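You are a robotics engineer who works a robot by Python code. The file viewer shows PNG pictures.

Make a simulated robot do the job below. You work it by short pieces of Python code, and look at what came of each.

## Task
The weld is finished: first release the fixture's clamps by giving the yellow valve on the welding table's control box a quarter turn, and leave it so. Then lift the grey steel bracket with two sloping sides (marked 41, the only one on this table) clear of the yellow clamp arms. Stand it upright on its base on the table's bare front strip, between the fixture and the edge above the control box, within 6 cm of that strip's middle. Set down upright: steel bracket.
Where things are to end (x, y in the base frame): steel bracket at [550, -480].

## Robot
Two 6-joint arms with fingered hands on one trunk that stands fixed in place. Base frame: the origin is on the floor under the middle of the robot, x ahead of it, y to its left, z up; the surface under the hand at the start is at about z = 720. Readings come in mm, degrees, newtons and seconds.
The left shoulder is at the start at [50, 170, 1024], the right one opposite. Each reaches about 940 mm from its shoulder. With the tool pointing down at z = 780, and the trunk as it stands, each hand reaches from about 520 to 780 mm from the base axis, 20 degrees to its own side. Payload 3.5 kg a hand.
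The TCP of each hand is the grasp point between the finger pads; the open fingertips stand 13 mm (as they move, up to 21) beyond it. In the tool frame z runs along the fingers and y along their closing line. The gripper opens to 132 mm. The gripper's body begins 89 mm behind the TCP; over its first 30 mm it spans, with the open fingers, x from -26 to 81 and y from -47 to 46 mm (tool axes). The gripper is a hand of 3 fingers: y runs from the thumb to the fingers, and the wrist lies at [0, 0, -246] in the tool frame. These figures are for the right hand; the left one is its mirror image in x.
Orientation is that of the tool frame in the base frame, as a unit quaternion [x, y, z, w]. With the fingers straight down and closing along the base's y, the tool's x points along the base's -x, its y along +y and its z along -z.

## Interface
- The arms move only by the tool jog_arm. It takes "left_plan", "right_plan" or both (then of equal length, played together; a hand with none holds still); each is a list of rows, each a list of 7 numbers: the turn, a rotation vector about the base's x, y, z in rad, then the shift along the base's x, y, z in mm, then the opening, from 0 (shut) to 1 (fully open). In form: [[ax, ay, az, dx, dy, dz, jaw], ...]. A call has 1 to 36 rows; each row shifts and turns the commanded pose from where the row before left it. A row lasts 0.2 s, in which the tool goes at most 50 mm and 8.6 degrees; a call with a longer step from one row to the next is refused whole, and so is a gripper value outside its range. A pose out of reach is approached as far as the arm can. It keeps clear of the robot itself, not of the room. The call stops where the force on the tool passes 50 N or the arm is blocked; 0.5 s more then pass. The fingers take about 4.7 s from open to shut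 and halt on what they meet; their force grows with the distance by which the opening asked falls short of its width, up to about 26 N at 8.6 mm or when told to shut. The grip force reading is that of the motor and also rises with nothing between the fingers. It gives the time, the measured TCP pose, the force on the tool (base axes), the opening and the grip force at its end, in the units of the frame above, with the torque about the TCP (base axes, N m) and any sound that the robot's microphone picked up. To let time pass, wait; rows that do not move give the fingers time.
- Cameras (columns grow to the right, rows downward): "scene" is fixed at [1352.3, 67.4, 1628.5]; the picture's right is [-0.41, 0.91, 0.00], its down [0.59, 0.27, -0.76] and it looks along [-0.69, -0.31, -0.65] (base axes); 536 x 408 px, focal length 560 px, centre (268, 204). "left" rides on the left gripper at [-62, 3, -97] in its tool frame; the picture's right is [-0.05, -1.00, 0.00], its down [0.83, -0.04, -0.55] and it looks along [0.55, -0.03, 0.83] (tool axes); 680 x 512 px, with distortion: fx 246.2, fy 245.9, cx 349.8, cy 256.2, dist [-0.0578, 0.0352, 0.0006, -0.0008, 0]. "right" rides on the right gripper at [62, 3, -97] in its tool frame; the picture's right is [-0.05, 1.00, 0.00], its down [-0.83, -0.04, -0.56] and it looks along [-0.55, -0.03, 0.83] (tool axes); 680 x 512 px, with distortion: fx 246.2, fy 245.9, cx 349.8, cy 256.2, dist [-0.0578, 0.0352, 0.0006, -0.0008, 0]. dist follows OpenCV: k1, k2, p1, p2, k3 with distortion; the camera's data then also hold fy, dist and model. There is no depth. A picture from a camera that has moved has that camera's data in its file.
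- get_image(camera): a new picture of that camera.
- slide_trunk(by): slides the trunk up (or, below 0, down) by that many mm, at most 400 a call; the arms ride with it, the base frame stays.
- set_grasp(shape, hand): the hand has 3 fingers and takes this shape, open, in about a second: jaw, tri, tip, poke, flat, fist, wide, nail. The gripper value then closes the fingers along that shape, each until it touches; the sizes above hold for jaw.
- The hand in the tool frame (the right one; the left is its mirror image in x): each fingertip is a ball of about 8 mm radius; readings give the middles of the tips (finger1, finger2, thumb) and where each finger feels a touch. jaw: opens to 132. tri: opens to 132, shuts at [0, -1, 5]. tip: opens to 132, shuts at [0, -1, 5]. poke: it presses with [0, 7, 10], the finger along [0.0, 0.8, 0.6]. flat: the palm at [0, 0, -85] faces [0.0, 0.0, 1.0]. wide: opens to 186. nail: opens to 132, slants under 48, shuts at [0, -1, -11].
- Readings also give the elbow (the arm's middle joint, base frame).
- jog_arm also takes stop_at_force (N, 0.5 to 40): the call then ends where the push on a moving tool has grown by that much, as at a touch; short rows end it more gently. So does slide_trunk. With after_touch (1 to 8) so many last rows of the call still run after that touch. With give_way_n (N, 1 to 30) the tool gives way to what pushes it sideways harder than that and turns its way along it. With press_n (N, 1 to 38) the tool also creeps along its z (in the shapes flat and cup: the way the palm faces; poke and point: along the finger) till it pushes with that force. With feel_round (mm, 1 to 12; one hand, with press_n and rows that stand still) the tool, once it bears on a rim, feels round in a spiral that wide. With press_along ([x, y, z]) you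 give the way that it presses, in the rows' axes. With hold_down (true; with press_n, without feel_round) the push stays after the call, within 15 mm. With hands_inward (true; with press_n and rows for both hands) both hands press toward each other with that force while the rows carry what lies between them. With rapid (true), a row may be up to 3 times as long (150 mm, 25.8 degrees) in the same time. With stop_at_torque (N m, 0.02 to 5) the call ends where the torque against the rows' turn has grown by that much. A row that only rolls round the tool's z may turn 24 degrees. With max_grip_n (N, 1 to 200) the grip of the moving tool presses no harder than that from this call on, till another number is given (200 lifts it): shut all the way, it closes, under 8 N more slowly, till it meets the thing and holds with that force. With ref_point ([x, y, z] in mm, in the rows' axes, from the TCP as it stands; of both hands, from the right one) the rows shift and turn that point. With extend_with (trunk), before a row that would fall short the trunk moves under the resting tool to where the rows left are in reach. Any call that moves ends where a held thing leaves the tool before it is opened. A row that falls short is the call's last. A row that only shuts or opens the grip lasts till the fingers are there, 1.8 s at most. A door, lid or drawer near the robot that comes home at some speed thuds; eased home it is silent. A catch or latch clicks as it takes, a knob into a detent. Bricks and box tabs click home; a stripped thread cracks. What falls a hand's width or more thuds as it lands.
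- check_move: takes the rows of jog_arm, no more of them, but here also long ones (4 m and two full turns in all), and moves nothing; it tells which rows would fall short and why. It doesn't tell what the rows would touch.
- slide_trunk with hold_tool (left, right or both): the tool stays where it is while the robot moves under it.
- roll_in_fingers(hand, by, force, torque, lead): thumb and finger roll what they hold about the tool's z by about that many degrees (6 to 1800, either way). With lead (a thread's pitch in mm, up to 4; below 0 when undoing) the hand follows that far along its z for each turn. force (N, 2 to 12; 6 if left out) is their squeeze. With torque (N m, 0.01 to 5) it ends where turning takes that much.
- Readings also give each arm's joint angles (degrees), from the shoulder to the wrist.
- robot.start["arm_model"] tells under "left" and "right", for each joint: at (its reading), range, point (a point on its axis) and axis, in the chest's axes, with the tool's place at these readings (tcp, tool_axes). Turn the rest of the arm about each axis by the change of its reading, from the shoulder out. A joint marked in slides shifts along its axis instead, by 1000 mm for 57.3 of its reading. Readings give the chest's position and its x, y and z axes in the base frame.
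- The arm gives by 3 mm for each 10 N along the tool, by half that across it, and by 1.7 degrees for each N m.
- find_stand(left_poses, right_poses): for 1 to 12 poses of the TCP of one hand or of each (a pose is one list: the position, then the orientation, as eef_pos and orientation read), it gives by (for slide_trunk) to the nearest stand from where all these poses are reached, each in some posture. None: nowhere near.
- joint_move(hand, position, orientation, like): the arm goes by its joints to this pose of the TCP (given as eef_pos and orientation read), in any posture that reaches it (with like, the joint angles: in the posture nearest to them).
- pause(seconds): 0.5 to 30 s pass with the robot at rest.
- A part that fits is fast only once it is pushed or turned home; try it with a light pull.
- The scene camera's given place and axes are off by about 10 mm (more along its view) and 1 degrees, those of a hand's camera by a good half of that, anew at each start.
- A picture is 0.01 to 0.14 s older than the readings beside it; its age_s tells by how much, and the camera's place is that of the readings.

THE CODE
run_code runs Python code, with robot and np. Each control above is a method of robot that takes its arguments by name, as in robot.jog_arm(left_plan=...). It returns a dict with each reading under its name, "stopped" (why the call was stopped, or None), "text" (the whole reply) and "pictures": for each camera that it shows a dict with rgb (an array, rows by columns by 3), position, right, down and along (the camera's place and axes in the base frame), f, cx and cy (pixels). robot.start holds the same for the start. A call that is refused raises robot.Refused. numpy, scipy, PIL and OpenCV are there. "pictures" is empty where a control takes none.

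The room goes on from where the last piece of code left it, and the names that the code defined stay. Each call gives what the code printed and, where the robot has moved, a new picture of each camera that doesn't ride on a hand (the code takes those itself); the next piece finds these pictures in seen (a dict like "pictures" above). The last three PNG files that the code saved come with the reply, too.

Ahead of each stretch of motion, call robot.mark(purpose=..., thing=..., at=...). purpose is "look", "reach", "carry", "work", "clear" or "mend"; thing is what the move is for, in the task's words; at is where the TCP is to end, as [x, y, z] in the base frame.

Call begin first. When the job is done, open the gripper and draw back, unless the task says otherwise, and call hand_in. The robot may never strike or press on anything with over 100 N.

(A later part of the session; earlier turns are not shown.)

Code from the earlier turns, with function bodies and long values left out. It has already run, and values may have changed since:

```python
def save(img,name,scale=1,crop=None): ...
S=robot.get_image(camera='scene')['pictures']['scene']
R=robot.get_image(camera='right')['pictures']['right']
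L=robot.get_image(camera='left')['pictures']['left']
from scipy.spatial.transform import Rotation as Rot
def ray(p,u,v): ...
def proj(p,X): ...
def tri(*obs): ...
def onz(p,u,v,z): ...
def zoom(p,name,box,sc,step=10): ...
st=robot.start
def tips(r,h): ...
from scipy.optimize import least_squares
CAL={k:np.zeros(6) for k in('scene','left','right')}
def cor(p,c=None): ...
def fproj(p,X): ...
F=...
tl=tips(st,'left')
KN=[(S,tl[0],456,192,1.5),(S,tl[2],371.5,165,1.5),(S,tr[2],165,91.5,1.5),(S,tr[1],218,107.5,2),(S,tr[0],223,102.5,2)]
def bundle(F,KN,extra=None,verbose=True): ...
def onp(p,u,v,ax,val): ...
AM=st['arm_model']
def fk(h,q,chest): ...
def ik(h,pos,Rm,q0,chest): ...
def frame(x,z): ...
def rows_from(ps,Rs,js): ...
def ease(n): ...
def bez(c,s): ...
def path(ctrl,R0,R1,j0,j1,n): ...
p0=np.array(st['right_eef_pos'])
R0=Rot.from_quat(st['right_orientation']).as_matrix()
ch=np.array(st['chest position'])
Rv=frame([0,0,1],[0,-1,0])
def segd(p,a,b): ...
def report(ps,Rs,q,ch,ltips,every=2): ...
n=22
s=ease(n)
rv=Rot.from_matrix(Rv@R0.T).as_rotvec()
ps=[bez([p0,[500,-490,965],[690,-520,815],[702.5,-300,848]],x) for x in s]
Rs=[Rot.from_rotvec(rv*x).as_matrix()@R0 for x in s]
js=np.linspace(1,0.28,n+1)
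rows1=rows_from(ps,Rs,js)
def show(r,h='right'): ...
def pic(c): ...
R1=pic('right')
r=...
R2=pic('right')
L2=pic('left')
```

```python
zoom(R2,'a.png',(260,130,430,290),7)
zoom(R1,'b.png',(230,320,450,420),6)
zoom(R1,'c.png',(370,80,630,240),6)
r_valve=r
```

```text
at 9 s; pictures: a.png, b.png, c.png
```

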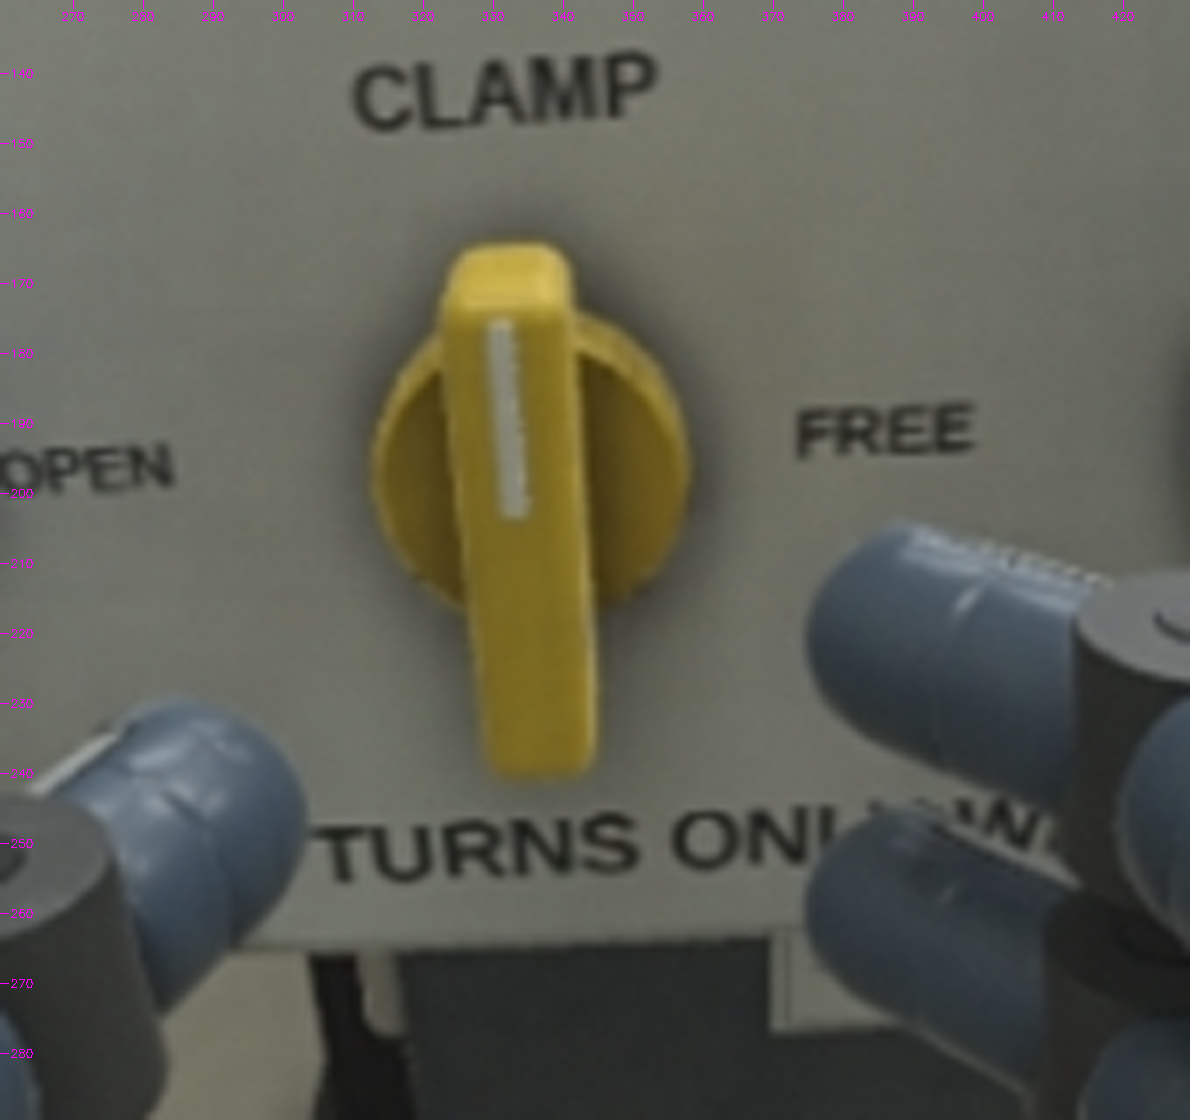

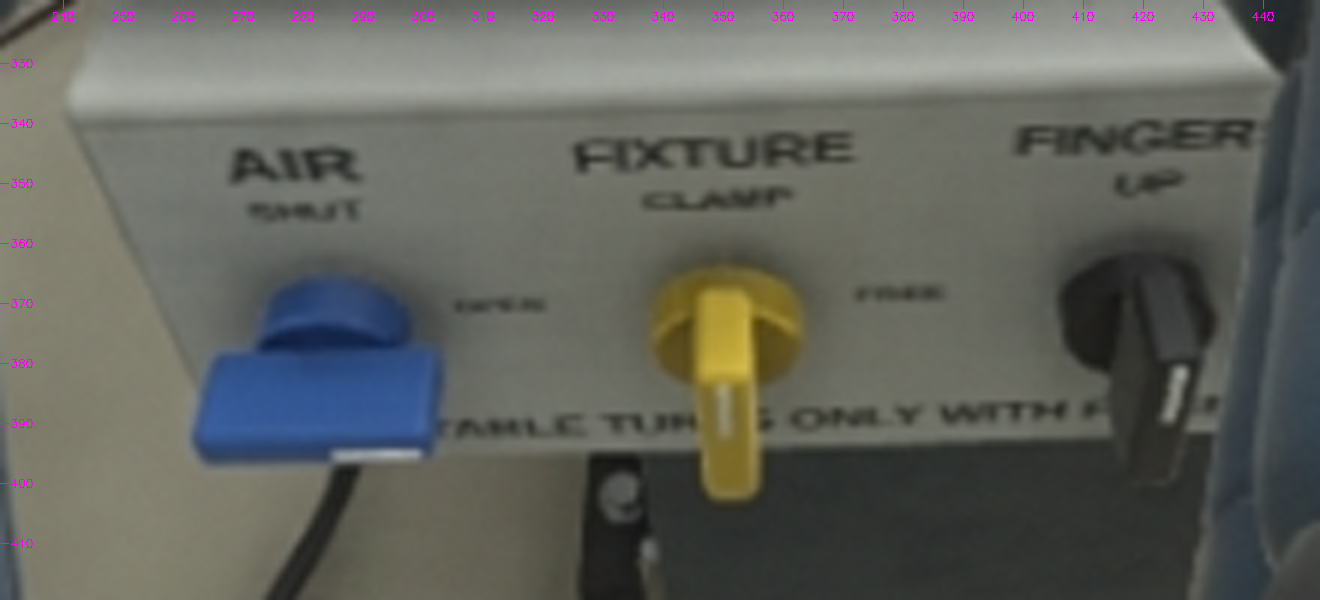

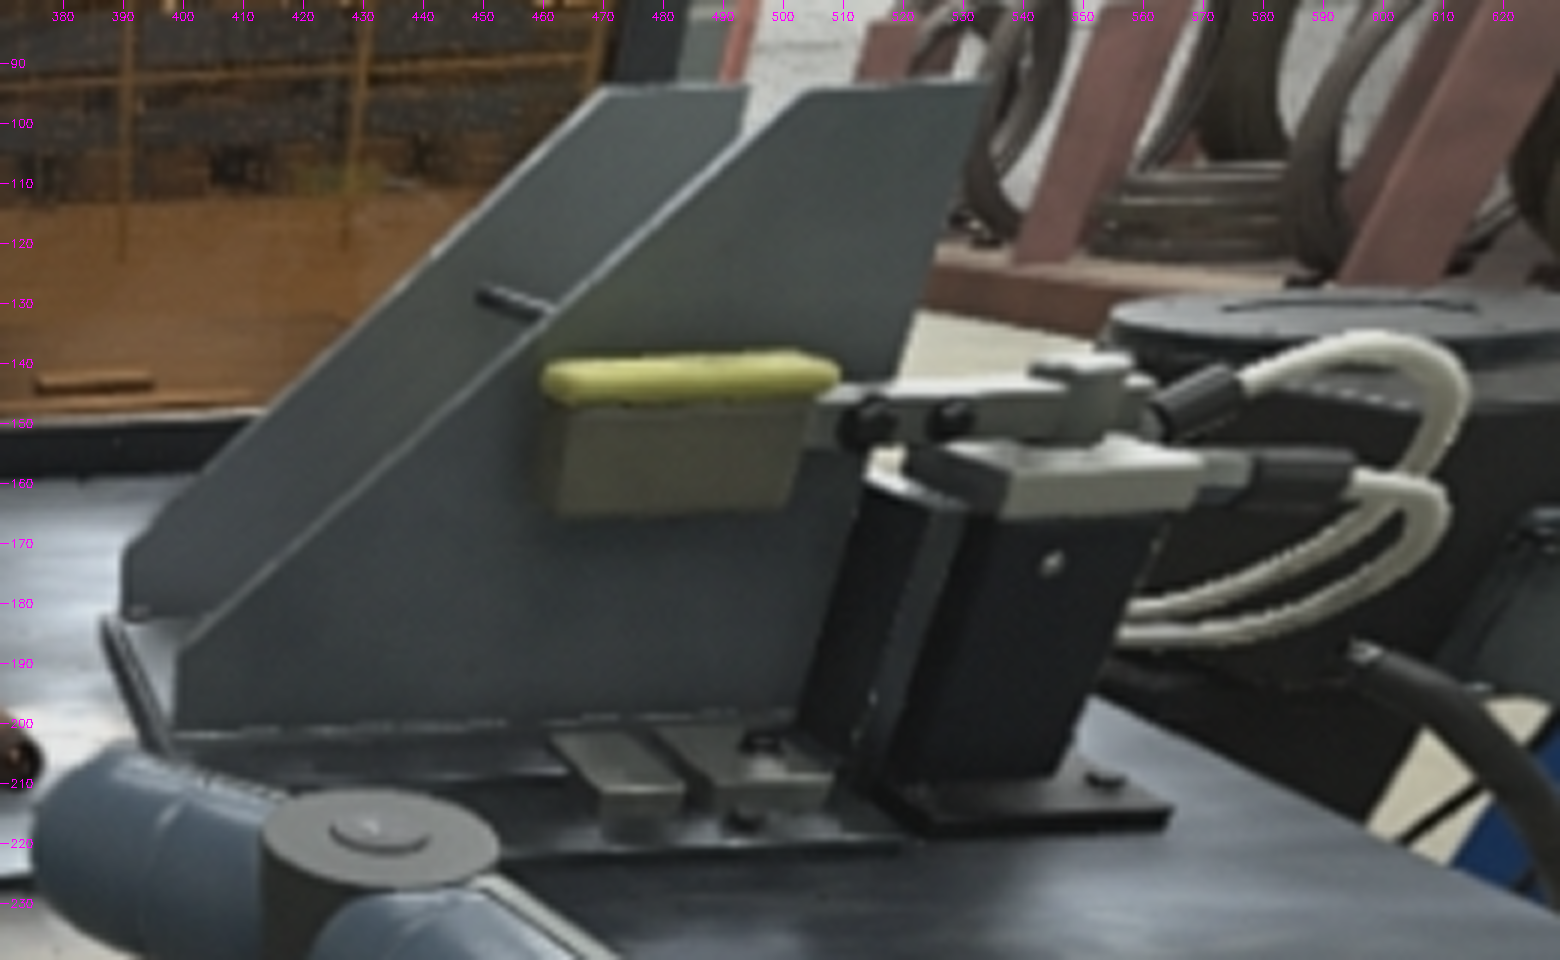

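```python
F['y_top']+=[(R1,350.2,382.3),(R2,331.8,173.3)]
F['y_bot']+=[(R1,351.2,402.8),(R2,336.5,240.6)]
F['line_b']=[(R1,350.2,392.2),(R2,333.2,203.6)]
F['y_topin']=[(R1,350,367),(R2,332.3,164.3)]
F['free']=[(R1,379.5,368.3),(R2,386,191)]
F['clamp']=[(R1,349,352.7),(R2,331.6,142.6)]
F['k_top']+=[(R1,426.3,379.5),(R2,476.5,166.5)]
F['box_tf']+=[(R1,240.7,337),(R2,130.5,98)]
F['tc_far']+=[(R2,101,35)]
F['bt_near']+=[(R1,533.5,93.3)];F['bt_near2']+=[(R1,503.3,94.4)];F['bt_far']+=[(R1,493.8,93.8)];F['bt_far2']+=[(R1,470.3,94.2)]
F['platec']+=[(R1,565,213.7)];F['bolt1']+=[(R1,493.5,215.6)];F['bolt3']+=[(R1,329,222)];F['hole']+=[(R1,330,197.7)]
F['rod_far']=[(S,103.8,137),(R1,450,128.6)]
F['toe_nt']=[(S,119,205.5),(R1,399,188.5)]
F['toe_nb']=[(S,121,213.8),(R1,399,202.5)]
F['toe_ft']=[(S,78.3,191.7),(R1,390,171.5)]
P=bundle(F,KN)
for t in tips(r_valve,'right'): print(t.round(1),proj(cor(R2),t).round(1))
print('hub', onp(R2,312.8,198,1,-364),onp(R2,358,197,1,-364))
print('paddle', onp(R2,324.5,200,1,P['y_top'][1]),onp(R2,343,200,1,P['y_top'][1]))
```

```text
{'scene': array([-0.82,  0.49, -0.58,  3.52,  6.5 , -3.38]), 'left': array([-0.02,  0.02, -0.21,  0.53,  2.01, -3.53]), 'right': array([ 0.24,  0.51,  0.05,  5.27,  2.18, -7.43])}
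tc_near [ 279.2 -397.8  720.8] [0.5, 0.2]
tc_far [ 841.1 -397.1  720.7] [0.2, 0.0, 0.2]
y_top [ 703.8 -341.   646.7] [0.4, 0.3, 0.1, 0.2, 0.1]
y_bot [ 704.5 -340.8  601.3] [0.3, 0.5, 0.3, 0.1]
r_top [ 538.9 -342.5  646.5] [0.3, 0.3, 0.3]
k_top [ 619.2 -341.4  647. ] [0.2, 0.3, 0.5, 0.2, 0.2]
box_t [ 401.9 -374.2  689.5] [0.7, 0.1, 0.3]
box_b [ 401.5 -374.6  553.5] [2.4, 0.9]
box_tf [ 826.  -373.6  689.9] [1.0, 0.9, 0.3, 0.3]
estop [204.7  48.  270.7] [0.3, 0.8, 0.1]
green [205.2 -49.1 263.8] [0.0, 0.2, 0.0]
bolt1 [ 454.8 -571.8  731.2] [0.3, 0.2, 0.2, 0.7]
bolt2 [ 599.2 -571.9  730.6] [0.1, 0.1]
bolt3 [ 734.8 -574.8  731.3] [0.2, 0.1, 0.2]
stripc [ 413.7 -563.4  728.4] [0.4, 0.1, 0.3]
platec [ 333.2 -571.8  730.8] [0.7, 0.1, 0.4, 0.1]
blk [ 428.1 -580.4  740.6] [0.5, 0.3, 0.3]
hole [ 742.9 -721.3  720.9] [0.1, 0.0, 0.2]
h1 [ 722.8 -698.7  720.9] [0.1, 0.1]
h2 [ 764.9 -700.8  720.9] [0.1, 0.1]
h3 [ 762.6 -743.7  720.9] [0.1, 0.2]
spot [ 357.2 -478.8  721. ] [0.2, 0.5]
bt_near [ 414.6 -629.8  904.9] [0.5, 0.1, 0.5]
bt_far [ 414.5 -746.5  905. ] [0.5, 0.1, 0.1]
bt_near2 [ 459.3 -629.8  905.9] [0.5, 0.1, 0.4]
bt_far2 [ 459.7 -745.5  905.8] [0.3, 0.2, 0.3]
pivot [ 375.2 -612.3  842.6] [0.4, 0.1]
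line_b [ 704.5 -339.6  628.6] [0.1, 0.0]
y_topin [ 704.4 -359.3  647.7] [0.4, 0.2]
free [ 667.7 -370.7  624.2] [0.0, 0.0]
clamp [ 704.6 -370.7  659. ] [0.1, 0.1]
rod_far [ 489.2 -743.6  848.6] [0.3, 0.2]
toe_nt [ 608.3 -629.7  766.1] [0.0, 0.0]
toe_nb [ 606.6 -630.6  738.8] [0.1, 0.1]
toe_ft [ 608.  -746.   766.2] [0.1, 0.1]
[array([1.4, 0.4]), array([ 1.7, -0.2]), array([-0.3, -0.4]), array([-0. ,  0.5]), array([-0.2,  0.8])]
[ 674.9 -303.   630.7] [389.6 224.9]
[ 674.6 -304.3  606.5] [387.9 263.8]
[ 728.  -302.3  618.3] [285.8 251.7]
hub [ 720.7 -364.   624. ] [ 688.5 -364.   623.1]
paddle [ 709.8 -341.   630.6] [ 698.3 -341.   630. ]
at 9 s; pictures: none, as the robot has not moved
```

```python
tv=tips(r_valve,'right')
KN2=KN+[(R2,tv[0],392,221,1),(R2,tv[1],390,261,1),(R2,tv[2],286,246.5,1)]
P=bundle(F,KN2,verbose=False)
print(CAL)
for k in('y_top','y_bot','y_topin','free','tc_near','tc_far','bt_near','bt_far','bt_near2','rod_far','toe_nt','toe_nb','stripc'):print(k,P[k].round(1))
print('hub', onp(R2,312.8,198,1,-364),onp(R2,358,197,1,-364))
for t in tv: print(t.round(1),proj(cor(R2),t).round(1))
```

```text
{'scene': array([-0.88335432,  0.36911094, -0.61805674,  4.74078299,  6.4562177 ,
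       -5.09243487]), 'left': array([-0.01693725,  0.10982662, -0.33978158,  1.19126899,  1.22065042,
       -2.51023578]), 'right': array([ 0.40386945,  0.39455471, -0.06246109,  4.7391996 ,  4.04592061,
       -5.67299148])}
y_top [ 704.9 -342.3  644.5]
y_bot [ 705.6 -342.2  598.8]
y_topin [ 705.5 -360.6  645.5]
free [ 668.7 -372.3  622. ]
tc_near [ 280.5 -399.   719.2]
tc_far [ 842.9 -397.9  718.9]
bt_near [ 416.7 -631.   904.2]
bt_far [ 416.8 -747.8  904.6]
bt_near2 [ 461.4 -630.8  905.1]
rod_far [ 491.2 -745.1  847.7]
toe_nt [ 609.9 -631.3  764.8]
toe_nb [ 608.3 -632.1  737.5]
stripc [ 415.4 -564.9  727. ]
hub [ 721.7 -364.   622.1] [ 689.6 -364.   621.3]
[ 674.9 -303.   630.7] [391.8 221.4]
[ 674.6 -304.3  606.5] [390.  261.2]
[ 728.  -302.3  618.3] [286.5 248.6]
at 9 s; pictures: none, as the robot has not moved
```

```python
def cur(r): return np.array(r['right_eef_pos']),Rot.from_quat(r['right_orientation']).as_matrix()
VG=np.array([704.8,-346.0,621.7])
p,Rc=cur(r)
robot.mark(purpose='reach',thing='yellow valve',at=VG.tolist())
ps,Rs,js=path([p,[VG[0]-0.7,p[1]-15,VG[2]],VG+[-0.7,1,0]],Rv,Rv,0.28,0.2,6)
r=robot.jog_arm(right_plan=rows_from(ps,Rs,js),stop_at_force=8);show(r)
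R3=pic('right');zoom(R3,'a.png',(220,140,460,340),5,20)
```

```text
{'stopped': None, 'time_s': 11.4, 'right_eef_pos': [704.3, -346.1, 621.3], 'right_orientation': [0.502, -0.5, 0.5, 0.499], 'right_wrist_force': [-0.9, 0.0, -1.6], 'right_ft_torque': [-0.01, -0.02, 0.0], 'right_width': 27.0, 'right_grip_force': 0.1, 'right_shape': 'jaw', 'right_fingertips': [[11.8, 21.4, 6.2], [-11.8, 21.1, 4.8], [-0.1, -22.3, 4.5]], 'right_joint angles': [-6.2, 75.3, 0.0, 14.9, -88.2, -95.8, -165.2], 'right_elbow': [610.5, -109.3, 652.7], "right joints allow a turn about the tool's z of": [330.0, 0.0], 'chest position': [-1.1, 0.2, 794.8]}
["right joints allow a turn about the tool's z of: [330.0, 0.0]"]
at 11 s; pictures: scene, a.png
```

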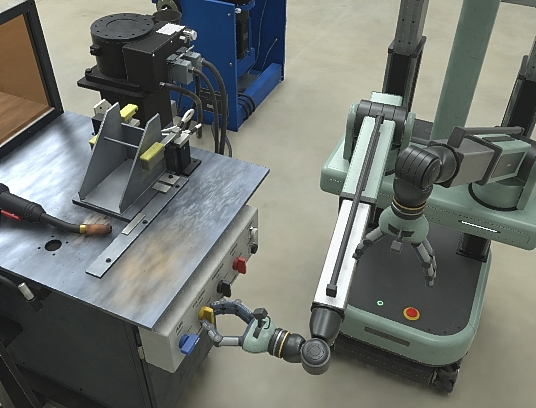

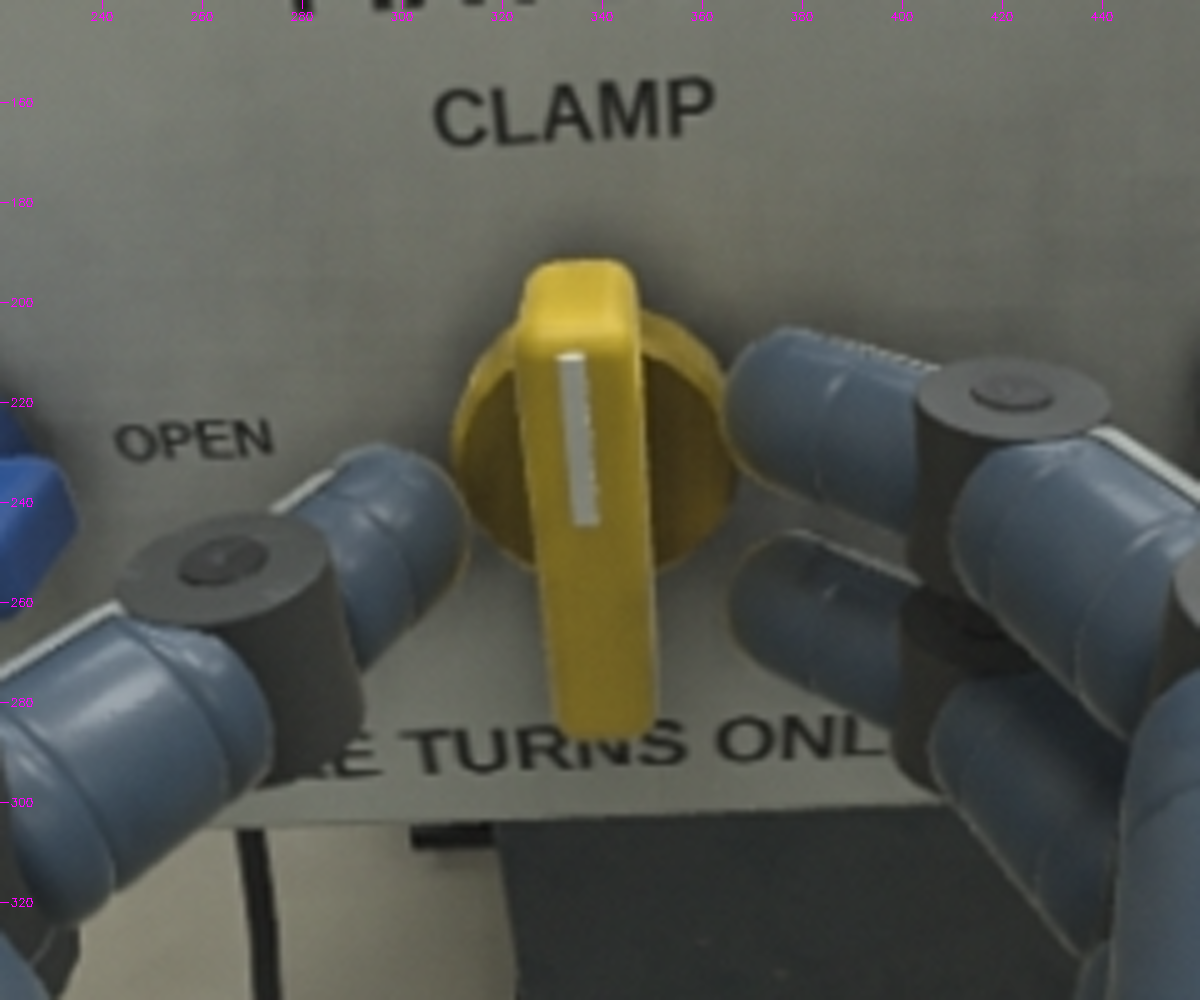

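```python
print(proj(cor(R3),P['y_top']),proj(cor(R3),P['y_bot']),proj(cor(R3),P['y_topin']))
robot.mark(purpose='work',thing='yellow valve',at=VG.tolist())
r=robot.jog_arm(right_plan=[[0,0,0,0,0,0,0]],max_grip_n=22);show(r)
if r['stopped'] is None and 6<r['right_width']<15 and np.linalg.norm(r['right_wrist_force'])<12:
    s=np.diff(ease(14))*np.pi/2
    r=robot.jog_arm(right_plan=[[0,-float(a),0,0,0,0,0] for a in s],stop_at_torque=1.0);show(r)
R4=pic('right');save(R4['rgb'],'a.png',2)
```

```text
[334.19166201 205.18809517] [340.04149803 286.20863208] [334.71345133 189.34334657]
{'stopped': None, 'time_s': 13.1, 'right_eef_pos': [705.2, -344.7, 621.1], 'right_orientation': [0.502, -0.5, 0.499, 0.499], 'right_wrist_force': [1.9, 0.0, 0.3], 'right_mean force': [0.71, 0.45, 0.06], 'right_ft_torque': [0.01, 0.03, 0.07], 'right_width': 8.4, 'right_grip_force': 10.3, 'right_shape': 'jaw', 'right_fingertips': [[12.3, 11.9, 4.9], [-12.9, 11.6, 5.0], [-0.3, -11.6, 4.1]], 'right_touch': [[11.5, 5.6, 5.2], [-11.3, 6.3, 6.0], [0.1, -6.4, 6.3]], 'right_joint angles': [-6.2, 75.3, 0.0, 14.9, -88.3, -95.7, -165.2], 'right_elbow': [610.5, -109.3, 652.7], "right joints allow a turn about the tool's z of": [330.0, 0.0], 'chest position': [-1.0, 0.2, 794.8]}
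["right joints allow a turn about the tool's z of: [330.0, 0.0]"]
{'stopped': None, 'time_s': 16.4, 'right_eef_pos': [706.8, -346.0, 621.7], 'right_orientation': [0.002, -0.707, 0.707, 0.0], 'right_wrist_force': [4.8, -0.3, 3.3], 'right_ft_torque': [-0.01, -0.02, -0.01], 'right_width': 7.5, 'right_grip_force': 22.2, 'right_shape': 'jaw', 'right_fingertips': [[12.2, 10.6, 4.2], [-12.1, 11.3, 4.5], [-0.2, -10.9, 3.0]], 'right_touch': [[10.8, 5.7, 4.3], [-11.9, 5.6, 3.2], [-0.5, -5.9, 4.5]], 'right_joint angles': [-6.2, 75.3, 0.0, 14.9, -88.4, -95.8, -75.4], 'right_elbow': [607.2, -108.9, 650.6], "right joints allow a turn about the tool's z of": [240.0, -90.0], 'chest position': [-1.0, 0.2, 794.8]}
["right joints allow a turn about the tool's z of: [240.0, -90.0]", 'heard: click']
at 16 s; pictures: scene, a.png
```

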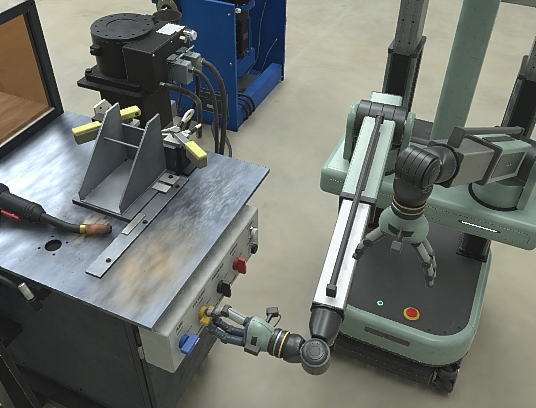

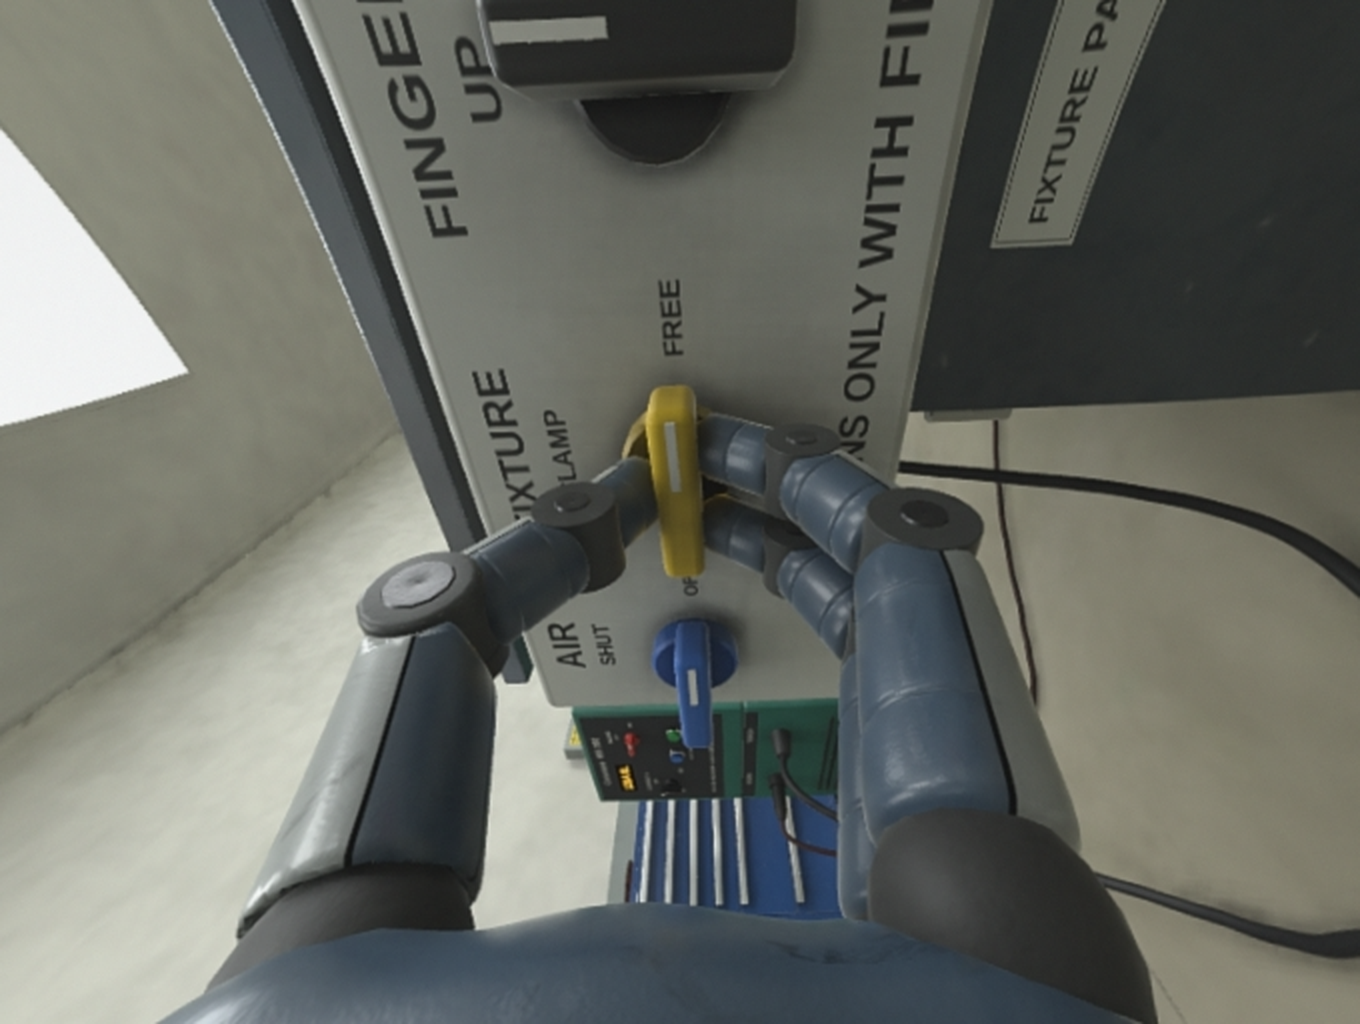

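```python
robot.mark(purpose='clear',thing='yellow valve',at=[705,-312,622])
rows=[[0,0,0,0,0,0,0.2]]+[[0,0,0,0,d,0,j] for d,j in((7,.24),(10,.28),(10,.32),(7,.32))]
r=robot.jog_arm(right_plan=rows,max_grip_n=200);show(r)
R5=pic('right');save(R5['rgb'],'a.png',1.5)
if r['stopped'] is None and r['right_eef_pos'][1]>-318:
    robot.mark(purpose='reach',thing='steel bracket',at=[705,-312,967])
    r=robot.slide_trunk(by=345);show(r)
R6=pic('right');save(R6['rgb'],'b.png',2)
S6=pic('scene');zoom(S6,'c.png',(55,85,225,240),8)
```

```text
{'stopped': None, 'time_s': 19.0, 'right_eef_pos': [704.9, -311.5, 620.7], 'right_orientation': [-0.002, 0.709, -0.706, -0.001], 'right_wrist_force': [-0.1, 0.4, 0.0], 'right_ft_torque': [0.0, 0.01, 0.02], 'right_width': 42.3, 'right_grip_force': 0.0, 'right_shape': 'jaw', 'right_fingertips': [[12.1, 28.8, 5.8], [-11.9, 29.9, 5.1], [0.0, -30.3, 4.4]], 'right_joint angles': [-9.1, 75.4, 0.0, 15.2, -87.5, -98.6, -75.3], 'right_elbow': [606.2, -84.2, 646.3], "right joints allow a turn about the tool's z of": [240.0, -90.0], 'chest position': [-1.1, 0.2, 794.8]}
["right joints allow a turn about the tool's z of: [240.0, -90.0]"]
{'stopped': None, 'time_s': 24.0, 'right_eef_pos': [706.4, -311.8, 965.7], 'right_orientation': [-0.002, 0.709, -0.706, -0.001], 'right_wrist_force': [0.1, 0.0, 0.0], 'right_ft_torque': [0.01, -0.01, 0.0], 'right_width': 42.4, 'right_grip_force': 0.1, 'right_shape': 'jaw', 'right_fingertips': [[12.1, 28.8, 5.8], [-11.9, 29.9, 5.1], [0.0, -30.3, 4.4]], 'right_joint angles': [-9.1, 75.4, 0.0, 15.2, -87.6, -98.6, -75.3], 'right_elbow': [611.0, -82.3, 995.1], 'chest position': [0.3, 0.9, 1138.5]}
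at 24 s; pictures: scene, a.png, b.png, c.png
```

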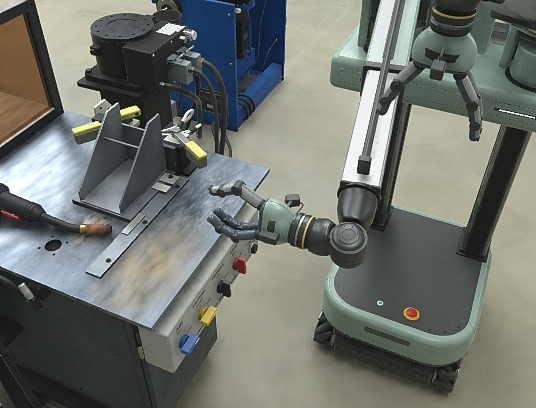

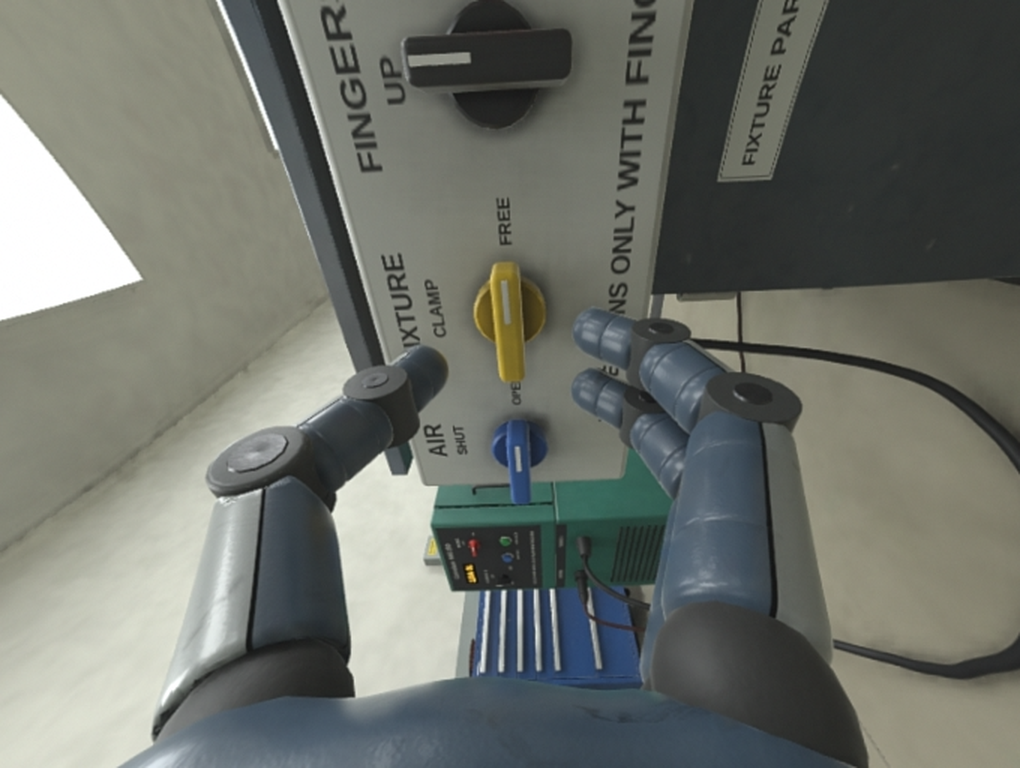

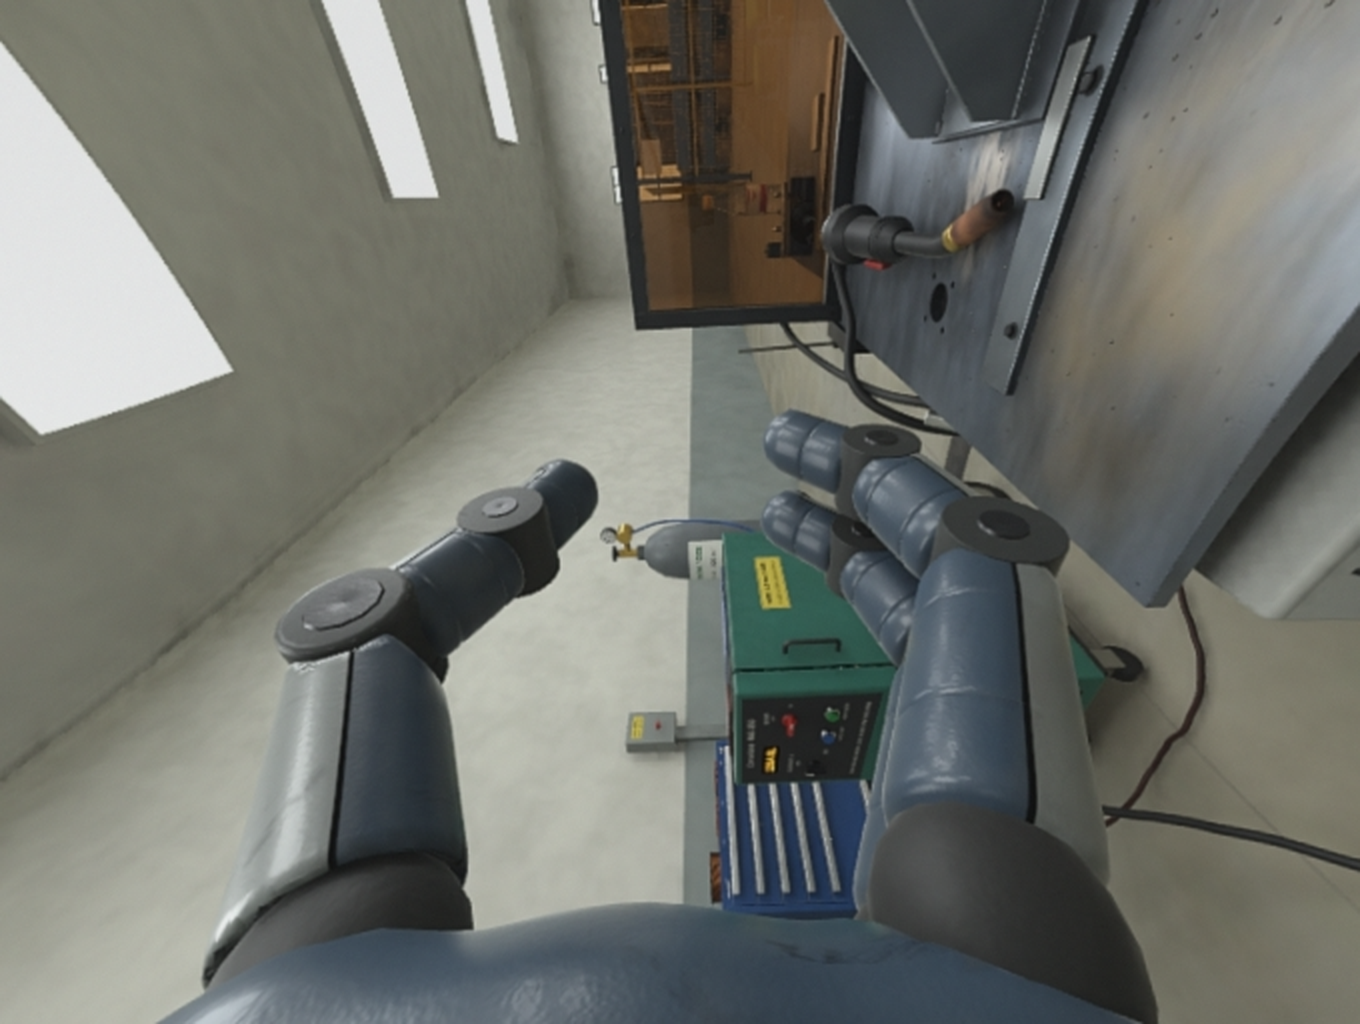

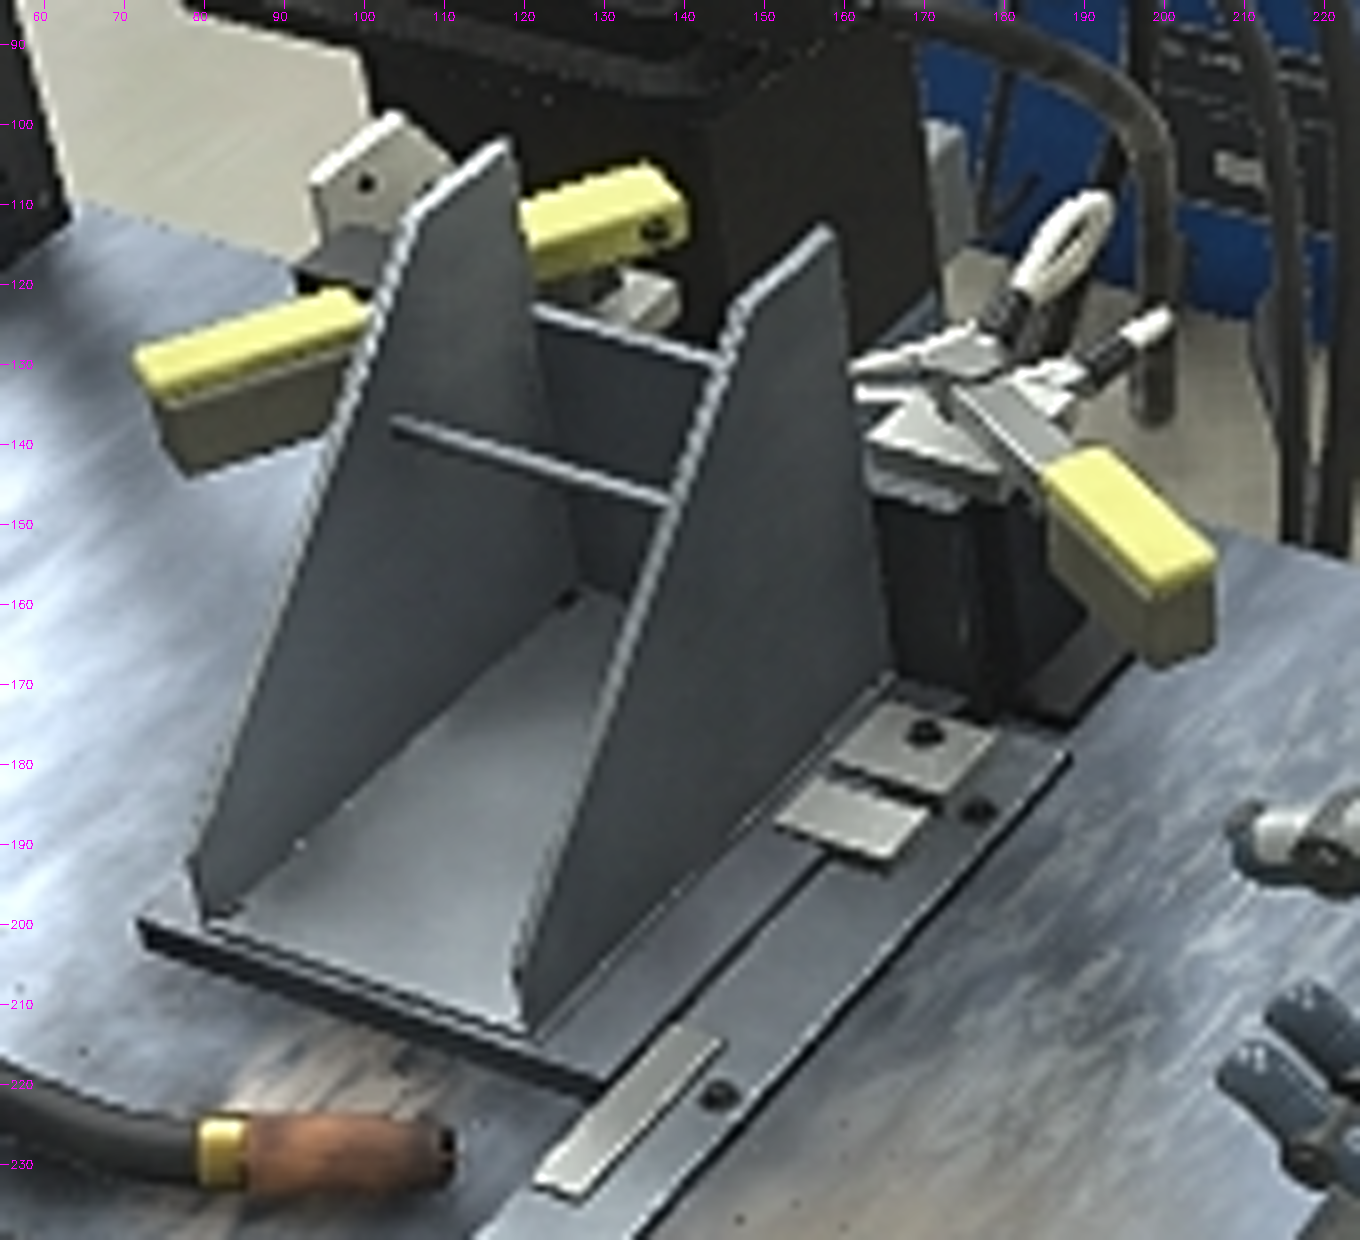

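```python
for uv in((206.3,153.5),(199,157),(192,140.5),(185,143)): print('near arm',onp(S6,*uv,2,842))
print('far arm',onp(S6,71.5,129,2,842),onp(S6,74,132,2,842))
print('rod',onp(S6,103.8,137.3,2,847.7),onp(S6,138,147,2,847.7))
print('base edge',onp(S6,121,214.3,1,-629),onp(S6,166,169.3,1,-629),onp(S6,80.5,200.3,2,737))
Rg=frame([0,1,0],[0,0,-1])
p,Rc=cur(r);ch=np.array(r['chest position'])
n=24;s=ease(n);rv=Rot.from_matrix(Rg@Rc.T).as_rotvec()
ps=[bez([p,[660,-520,985],[495,-689,1030],[491,-689,905]],x) for x in s]
sr=np.clip(s/0.9,0,1);sr=0.7*sr+0.3*np.sin(sr*np.pi/2)
Rs=[Rot.from_rotvec(rv*x).as_matrix()@Rc for x in sr];js=np.linspace(.32,.26,n+1)
report(ps,Rs,np.array(r['right_joint angles']),ch,tips(r,'left'))
rows2=rows_from(ps,Rs,js)
print(np.degrees(np.linalg.norm(np.array(rows2)[:,:3],axis=1)).max(),np.linalg.norm(np.array(rows2)[:,3:6],axis=1).max())
print(robot.check_move(right_plan=rows2)['text'])
```

```text
near arm [ 436.4 -492.4  842. ]
near arm [ 455.8 -501.1  842. ]
near arm [ 404.5 -549.8  842. ]
near arm [ 420.9 -559.7  842. ]
far arm [ 489.6 -844.8  842. ] [ 497.6 -830.7  842. ]
rod [ 491.2 -744.6  847.7] [ 489.6 -647.1  847.7]
base edge [ 612.1 -629.   739.7] [ 417.2 -629.   736.3] [ 609.7 -748.7  737. ]
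0 [ 706. -312.  966.] [ -9.  75.  -0.  15. -87. -99. -75.] [706. -65. 967.] 133
2 [ 698. -344.  969.] [ -6.  77.  -0.  15. -83. -99. -72.] [717. -99. 990.] 121
4 [ 685. -385.  973.] [ -2.  80.   0.  15. -76. -99. -68.] [ 726. -147. 1024.] 117
6 [ 666. -433.  979.] [  4.  84.   0.  15. -68. -99. -64.] [ 728. -211. 1066.] 137
8 [ 641. -483.  985.] [ 10.  88.   0.  15. -58. -98. -61.] [ 718. -286. 1111.] 181
10 [ 613. -533.  989.] [ 17.  91.   0.  15. -48. -98. -58.] [ 695. -369. 1153.] 240
12 [ 583. -578.  989.] [ 25.  94.   0.  15. -37. -97. -56.] [ 660. -452. 1186.] 300
14 [ 554. -617.  986.] [ 32.  96.   0.  15. -26. -97. -54.] [ 618. -529. 1207.] 353
16 [ 530. -648.  976.] [ 39.  96.   0.  15. -17. -96. -53.] [ 574. -593. 1213.] 394
18 [ 511. -669.  962.] [ 44.  96.   0.  15.  -8. -95. -51.] [ 535. -643. 1206.] 423
20 [ 499. -682.  943.] [ 48.  94.   0.  15.  -2. -94. -50.] [ 504. -677. 1189.] 442
22 [ 493. -688.  923.] [ 50.  92.   0.  15.   0. -93. -50.] [ 493. -688. 1169.] 448
24 [ 491. -689.  905.] [ 50.  91.   0.  15.   0. -91. -50.] [ 491. -689. 1151.] 448
7.275871868942604 28.81476651786036
every row is in reach
right fingertips at the last pose, as now bent (base frame): [[519.0, -677.0, 900.0], [519.0, -701.0, 900.0], [460.0, -689.0, 902.0]]
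at 24 s; pictures: scene
```

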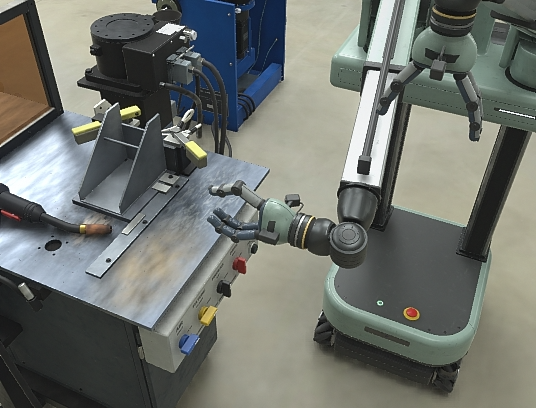

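```python
sr=np.clip(s/0.9,0,1);sr=0.8*sr+0.2*(3*sr**2-2*sr**3)
Rs=[Rot.from_rotvec(rv*x).as_matrix()@Rc for x in sr]
report(ps,Rs,np.array(r['right_joint angles']),ch,tips(r,'left'),3)
rows2=rows_from(ps,Rs,js)
mx=np.degrees(np.linalg.norm(np.array(rows2)[:,:3],axis=1)).max();print(mx)
t=robot.check_move(right_plan=rows2)['text'];print(t)
if t.startswith('every row') and mx<8.5:
    robot.mark(purpose='reach',thing='steel bracket',at=[491,-689,905])
    r=robot.jog_arm(right_plan=rows2);show(r)
    R7=pic('right');save(R7['rgb'],'a.png',2)
    S7=pic('scene');zoom(S7,'b.png',(55,50,225,240),7)
    for y in(-745,-689,-633):print(proj(cor(R7),[491,y,847.7]))
```

```text
0 [ 706. -312.  966.] [ -9.  75.  -0.  15. -87. -99. -75.] [706. -65. 967.] 133
3 [ 692. -363.  971.] [ -4.  78.   0.  15. -82. -98. -72.] [ 715. -119.  997.] 123
6 [ 666. -433.  979.] [  3.  82.  -0.  15. -73. -97. -67.] [ 718. -202. 1047.] 138
9 [ 627. -508.  987.] [ 12.  88.  -0.  14. -59. -96. -63.] [ 704. -310. 1111.] 200
12 [ 583. -578.  989.] [ 23.  93.  -0.  14. -42. -96. -59.] [ 664. -433. 1171.] 288
15 [ 541. -634.  982.] [ 35.  96.  -0.  15. -25. -96. -55.] [ 602. -550. 1205.] 367
18 [ 511. -669.  962.] [ 44.  95.  -0.  15. -10. -95. -52.] [ 539. -638. 1205.] 421
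21 [ 495. -686.  933.] [ 49.  93.  -0.  15.   0. -93. -49.] [ 495. -686. 1179.] 447
24 [ 491. -689.  905.] [ 50.  91.  -0.  15.   0. -91. -50.] [ 491. -689. 1151.] 448
7.6230369102533855
every row is in reach
right fingertips at the last pose, as now bent (base frame): [[519.0, -677.0, 900.0], [519.0, -701.0, 900.0], [460.0, -689.0, 902.0]]
{'stopped': None, 'time_s': 29.8, 'right_eef_pos': [489.7, -689.6, 905.6], 'right_orientation': [0.71, 0.705, -0.001, -0.003], 'right_wrist_force': [0.1, 0.0, -0.3], 'right_ft_torque': [0.02, -0.01, 0.02], 'right_width': 35.3, 'right_grip_force': 0.0, 'right_shape': 'jaw', 'right_fingertips': [[12.5, 24.5, 4.8], [-11.9, 25.2, 5.2], [1.1, -26.0, 3.8]], 'right_joint angles': [49.7, 91.0, 0.0, 15.0, -0.1, -91.4, -49.3], 'right_elbow': [426.9, -613.8, 1150.6], "right joints allow a turn about the tool's z of": [220.0, -120.0], 'chest position': [1.1, -0.8, 1138.0]}
["right joints allow a turn about the tool's z of: [220.0, -120.0]"]
[347.45133679 266.56194124]
[342.51263642 200.41575601]
[335.52463328 107.12575446]
at 30 s; pictures: scene, a.png, b.png
```

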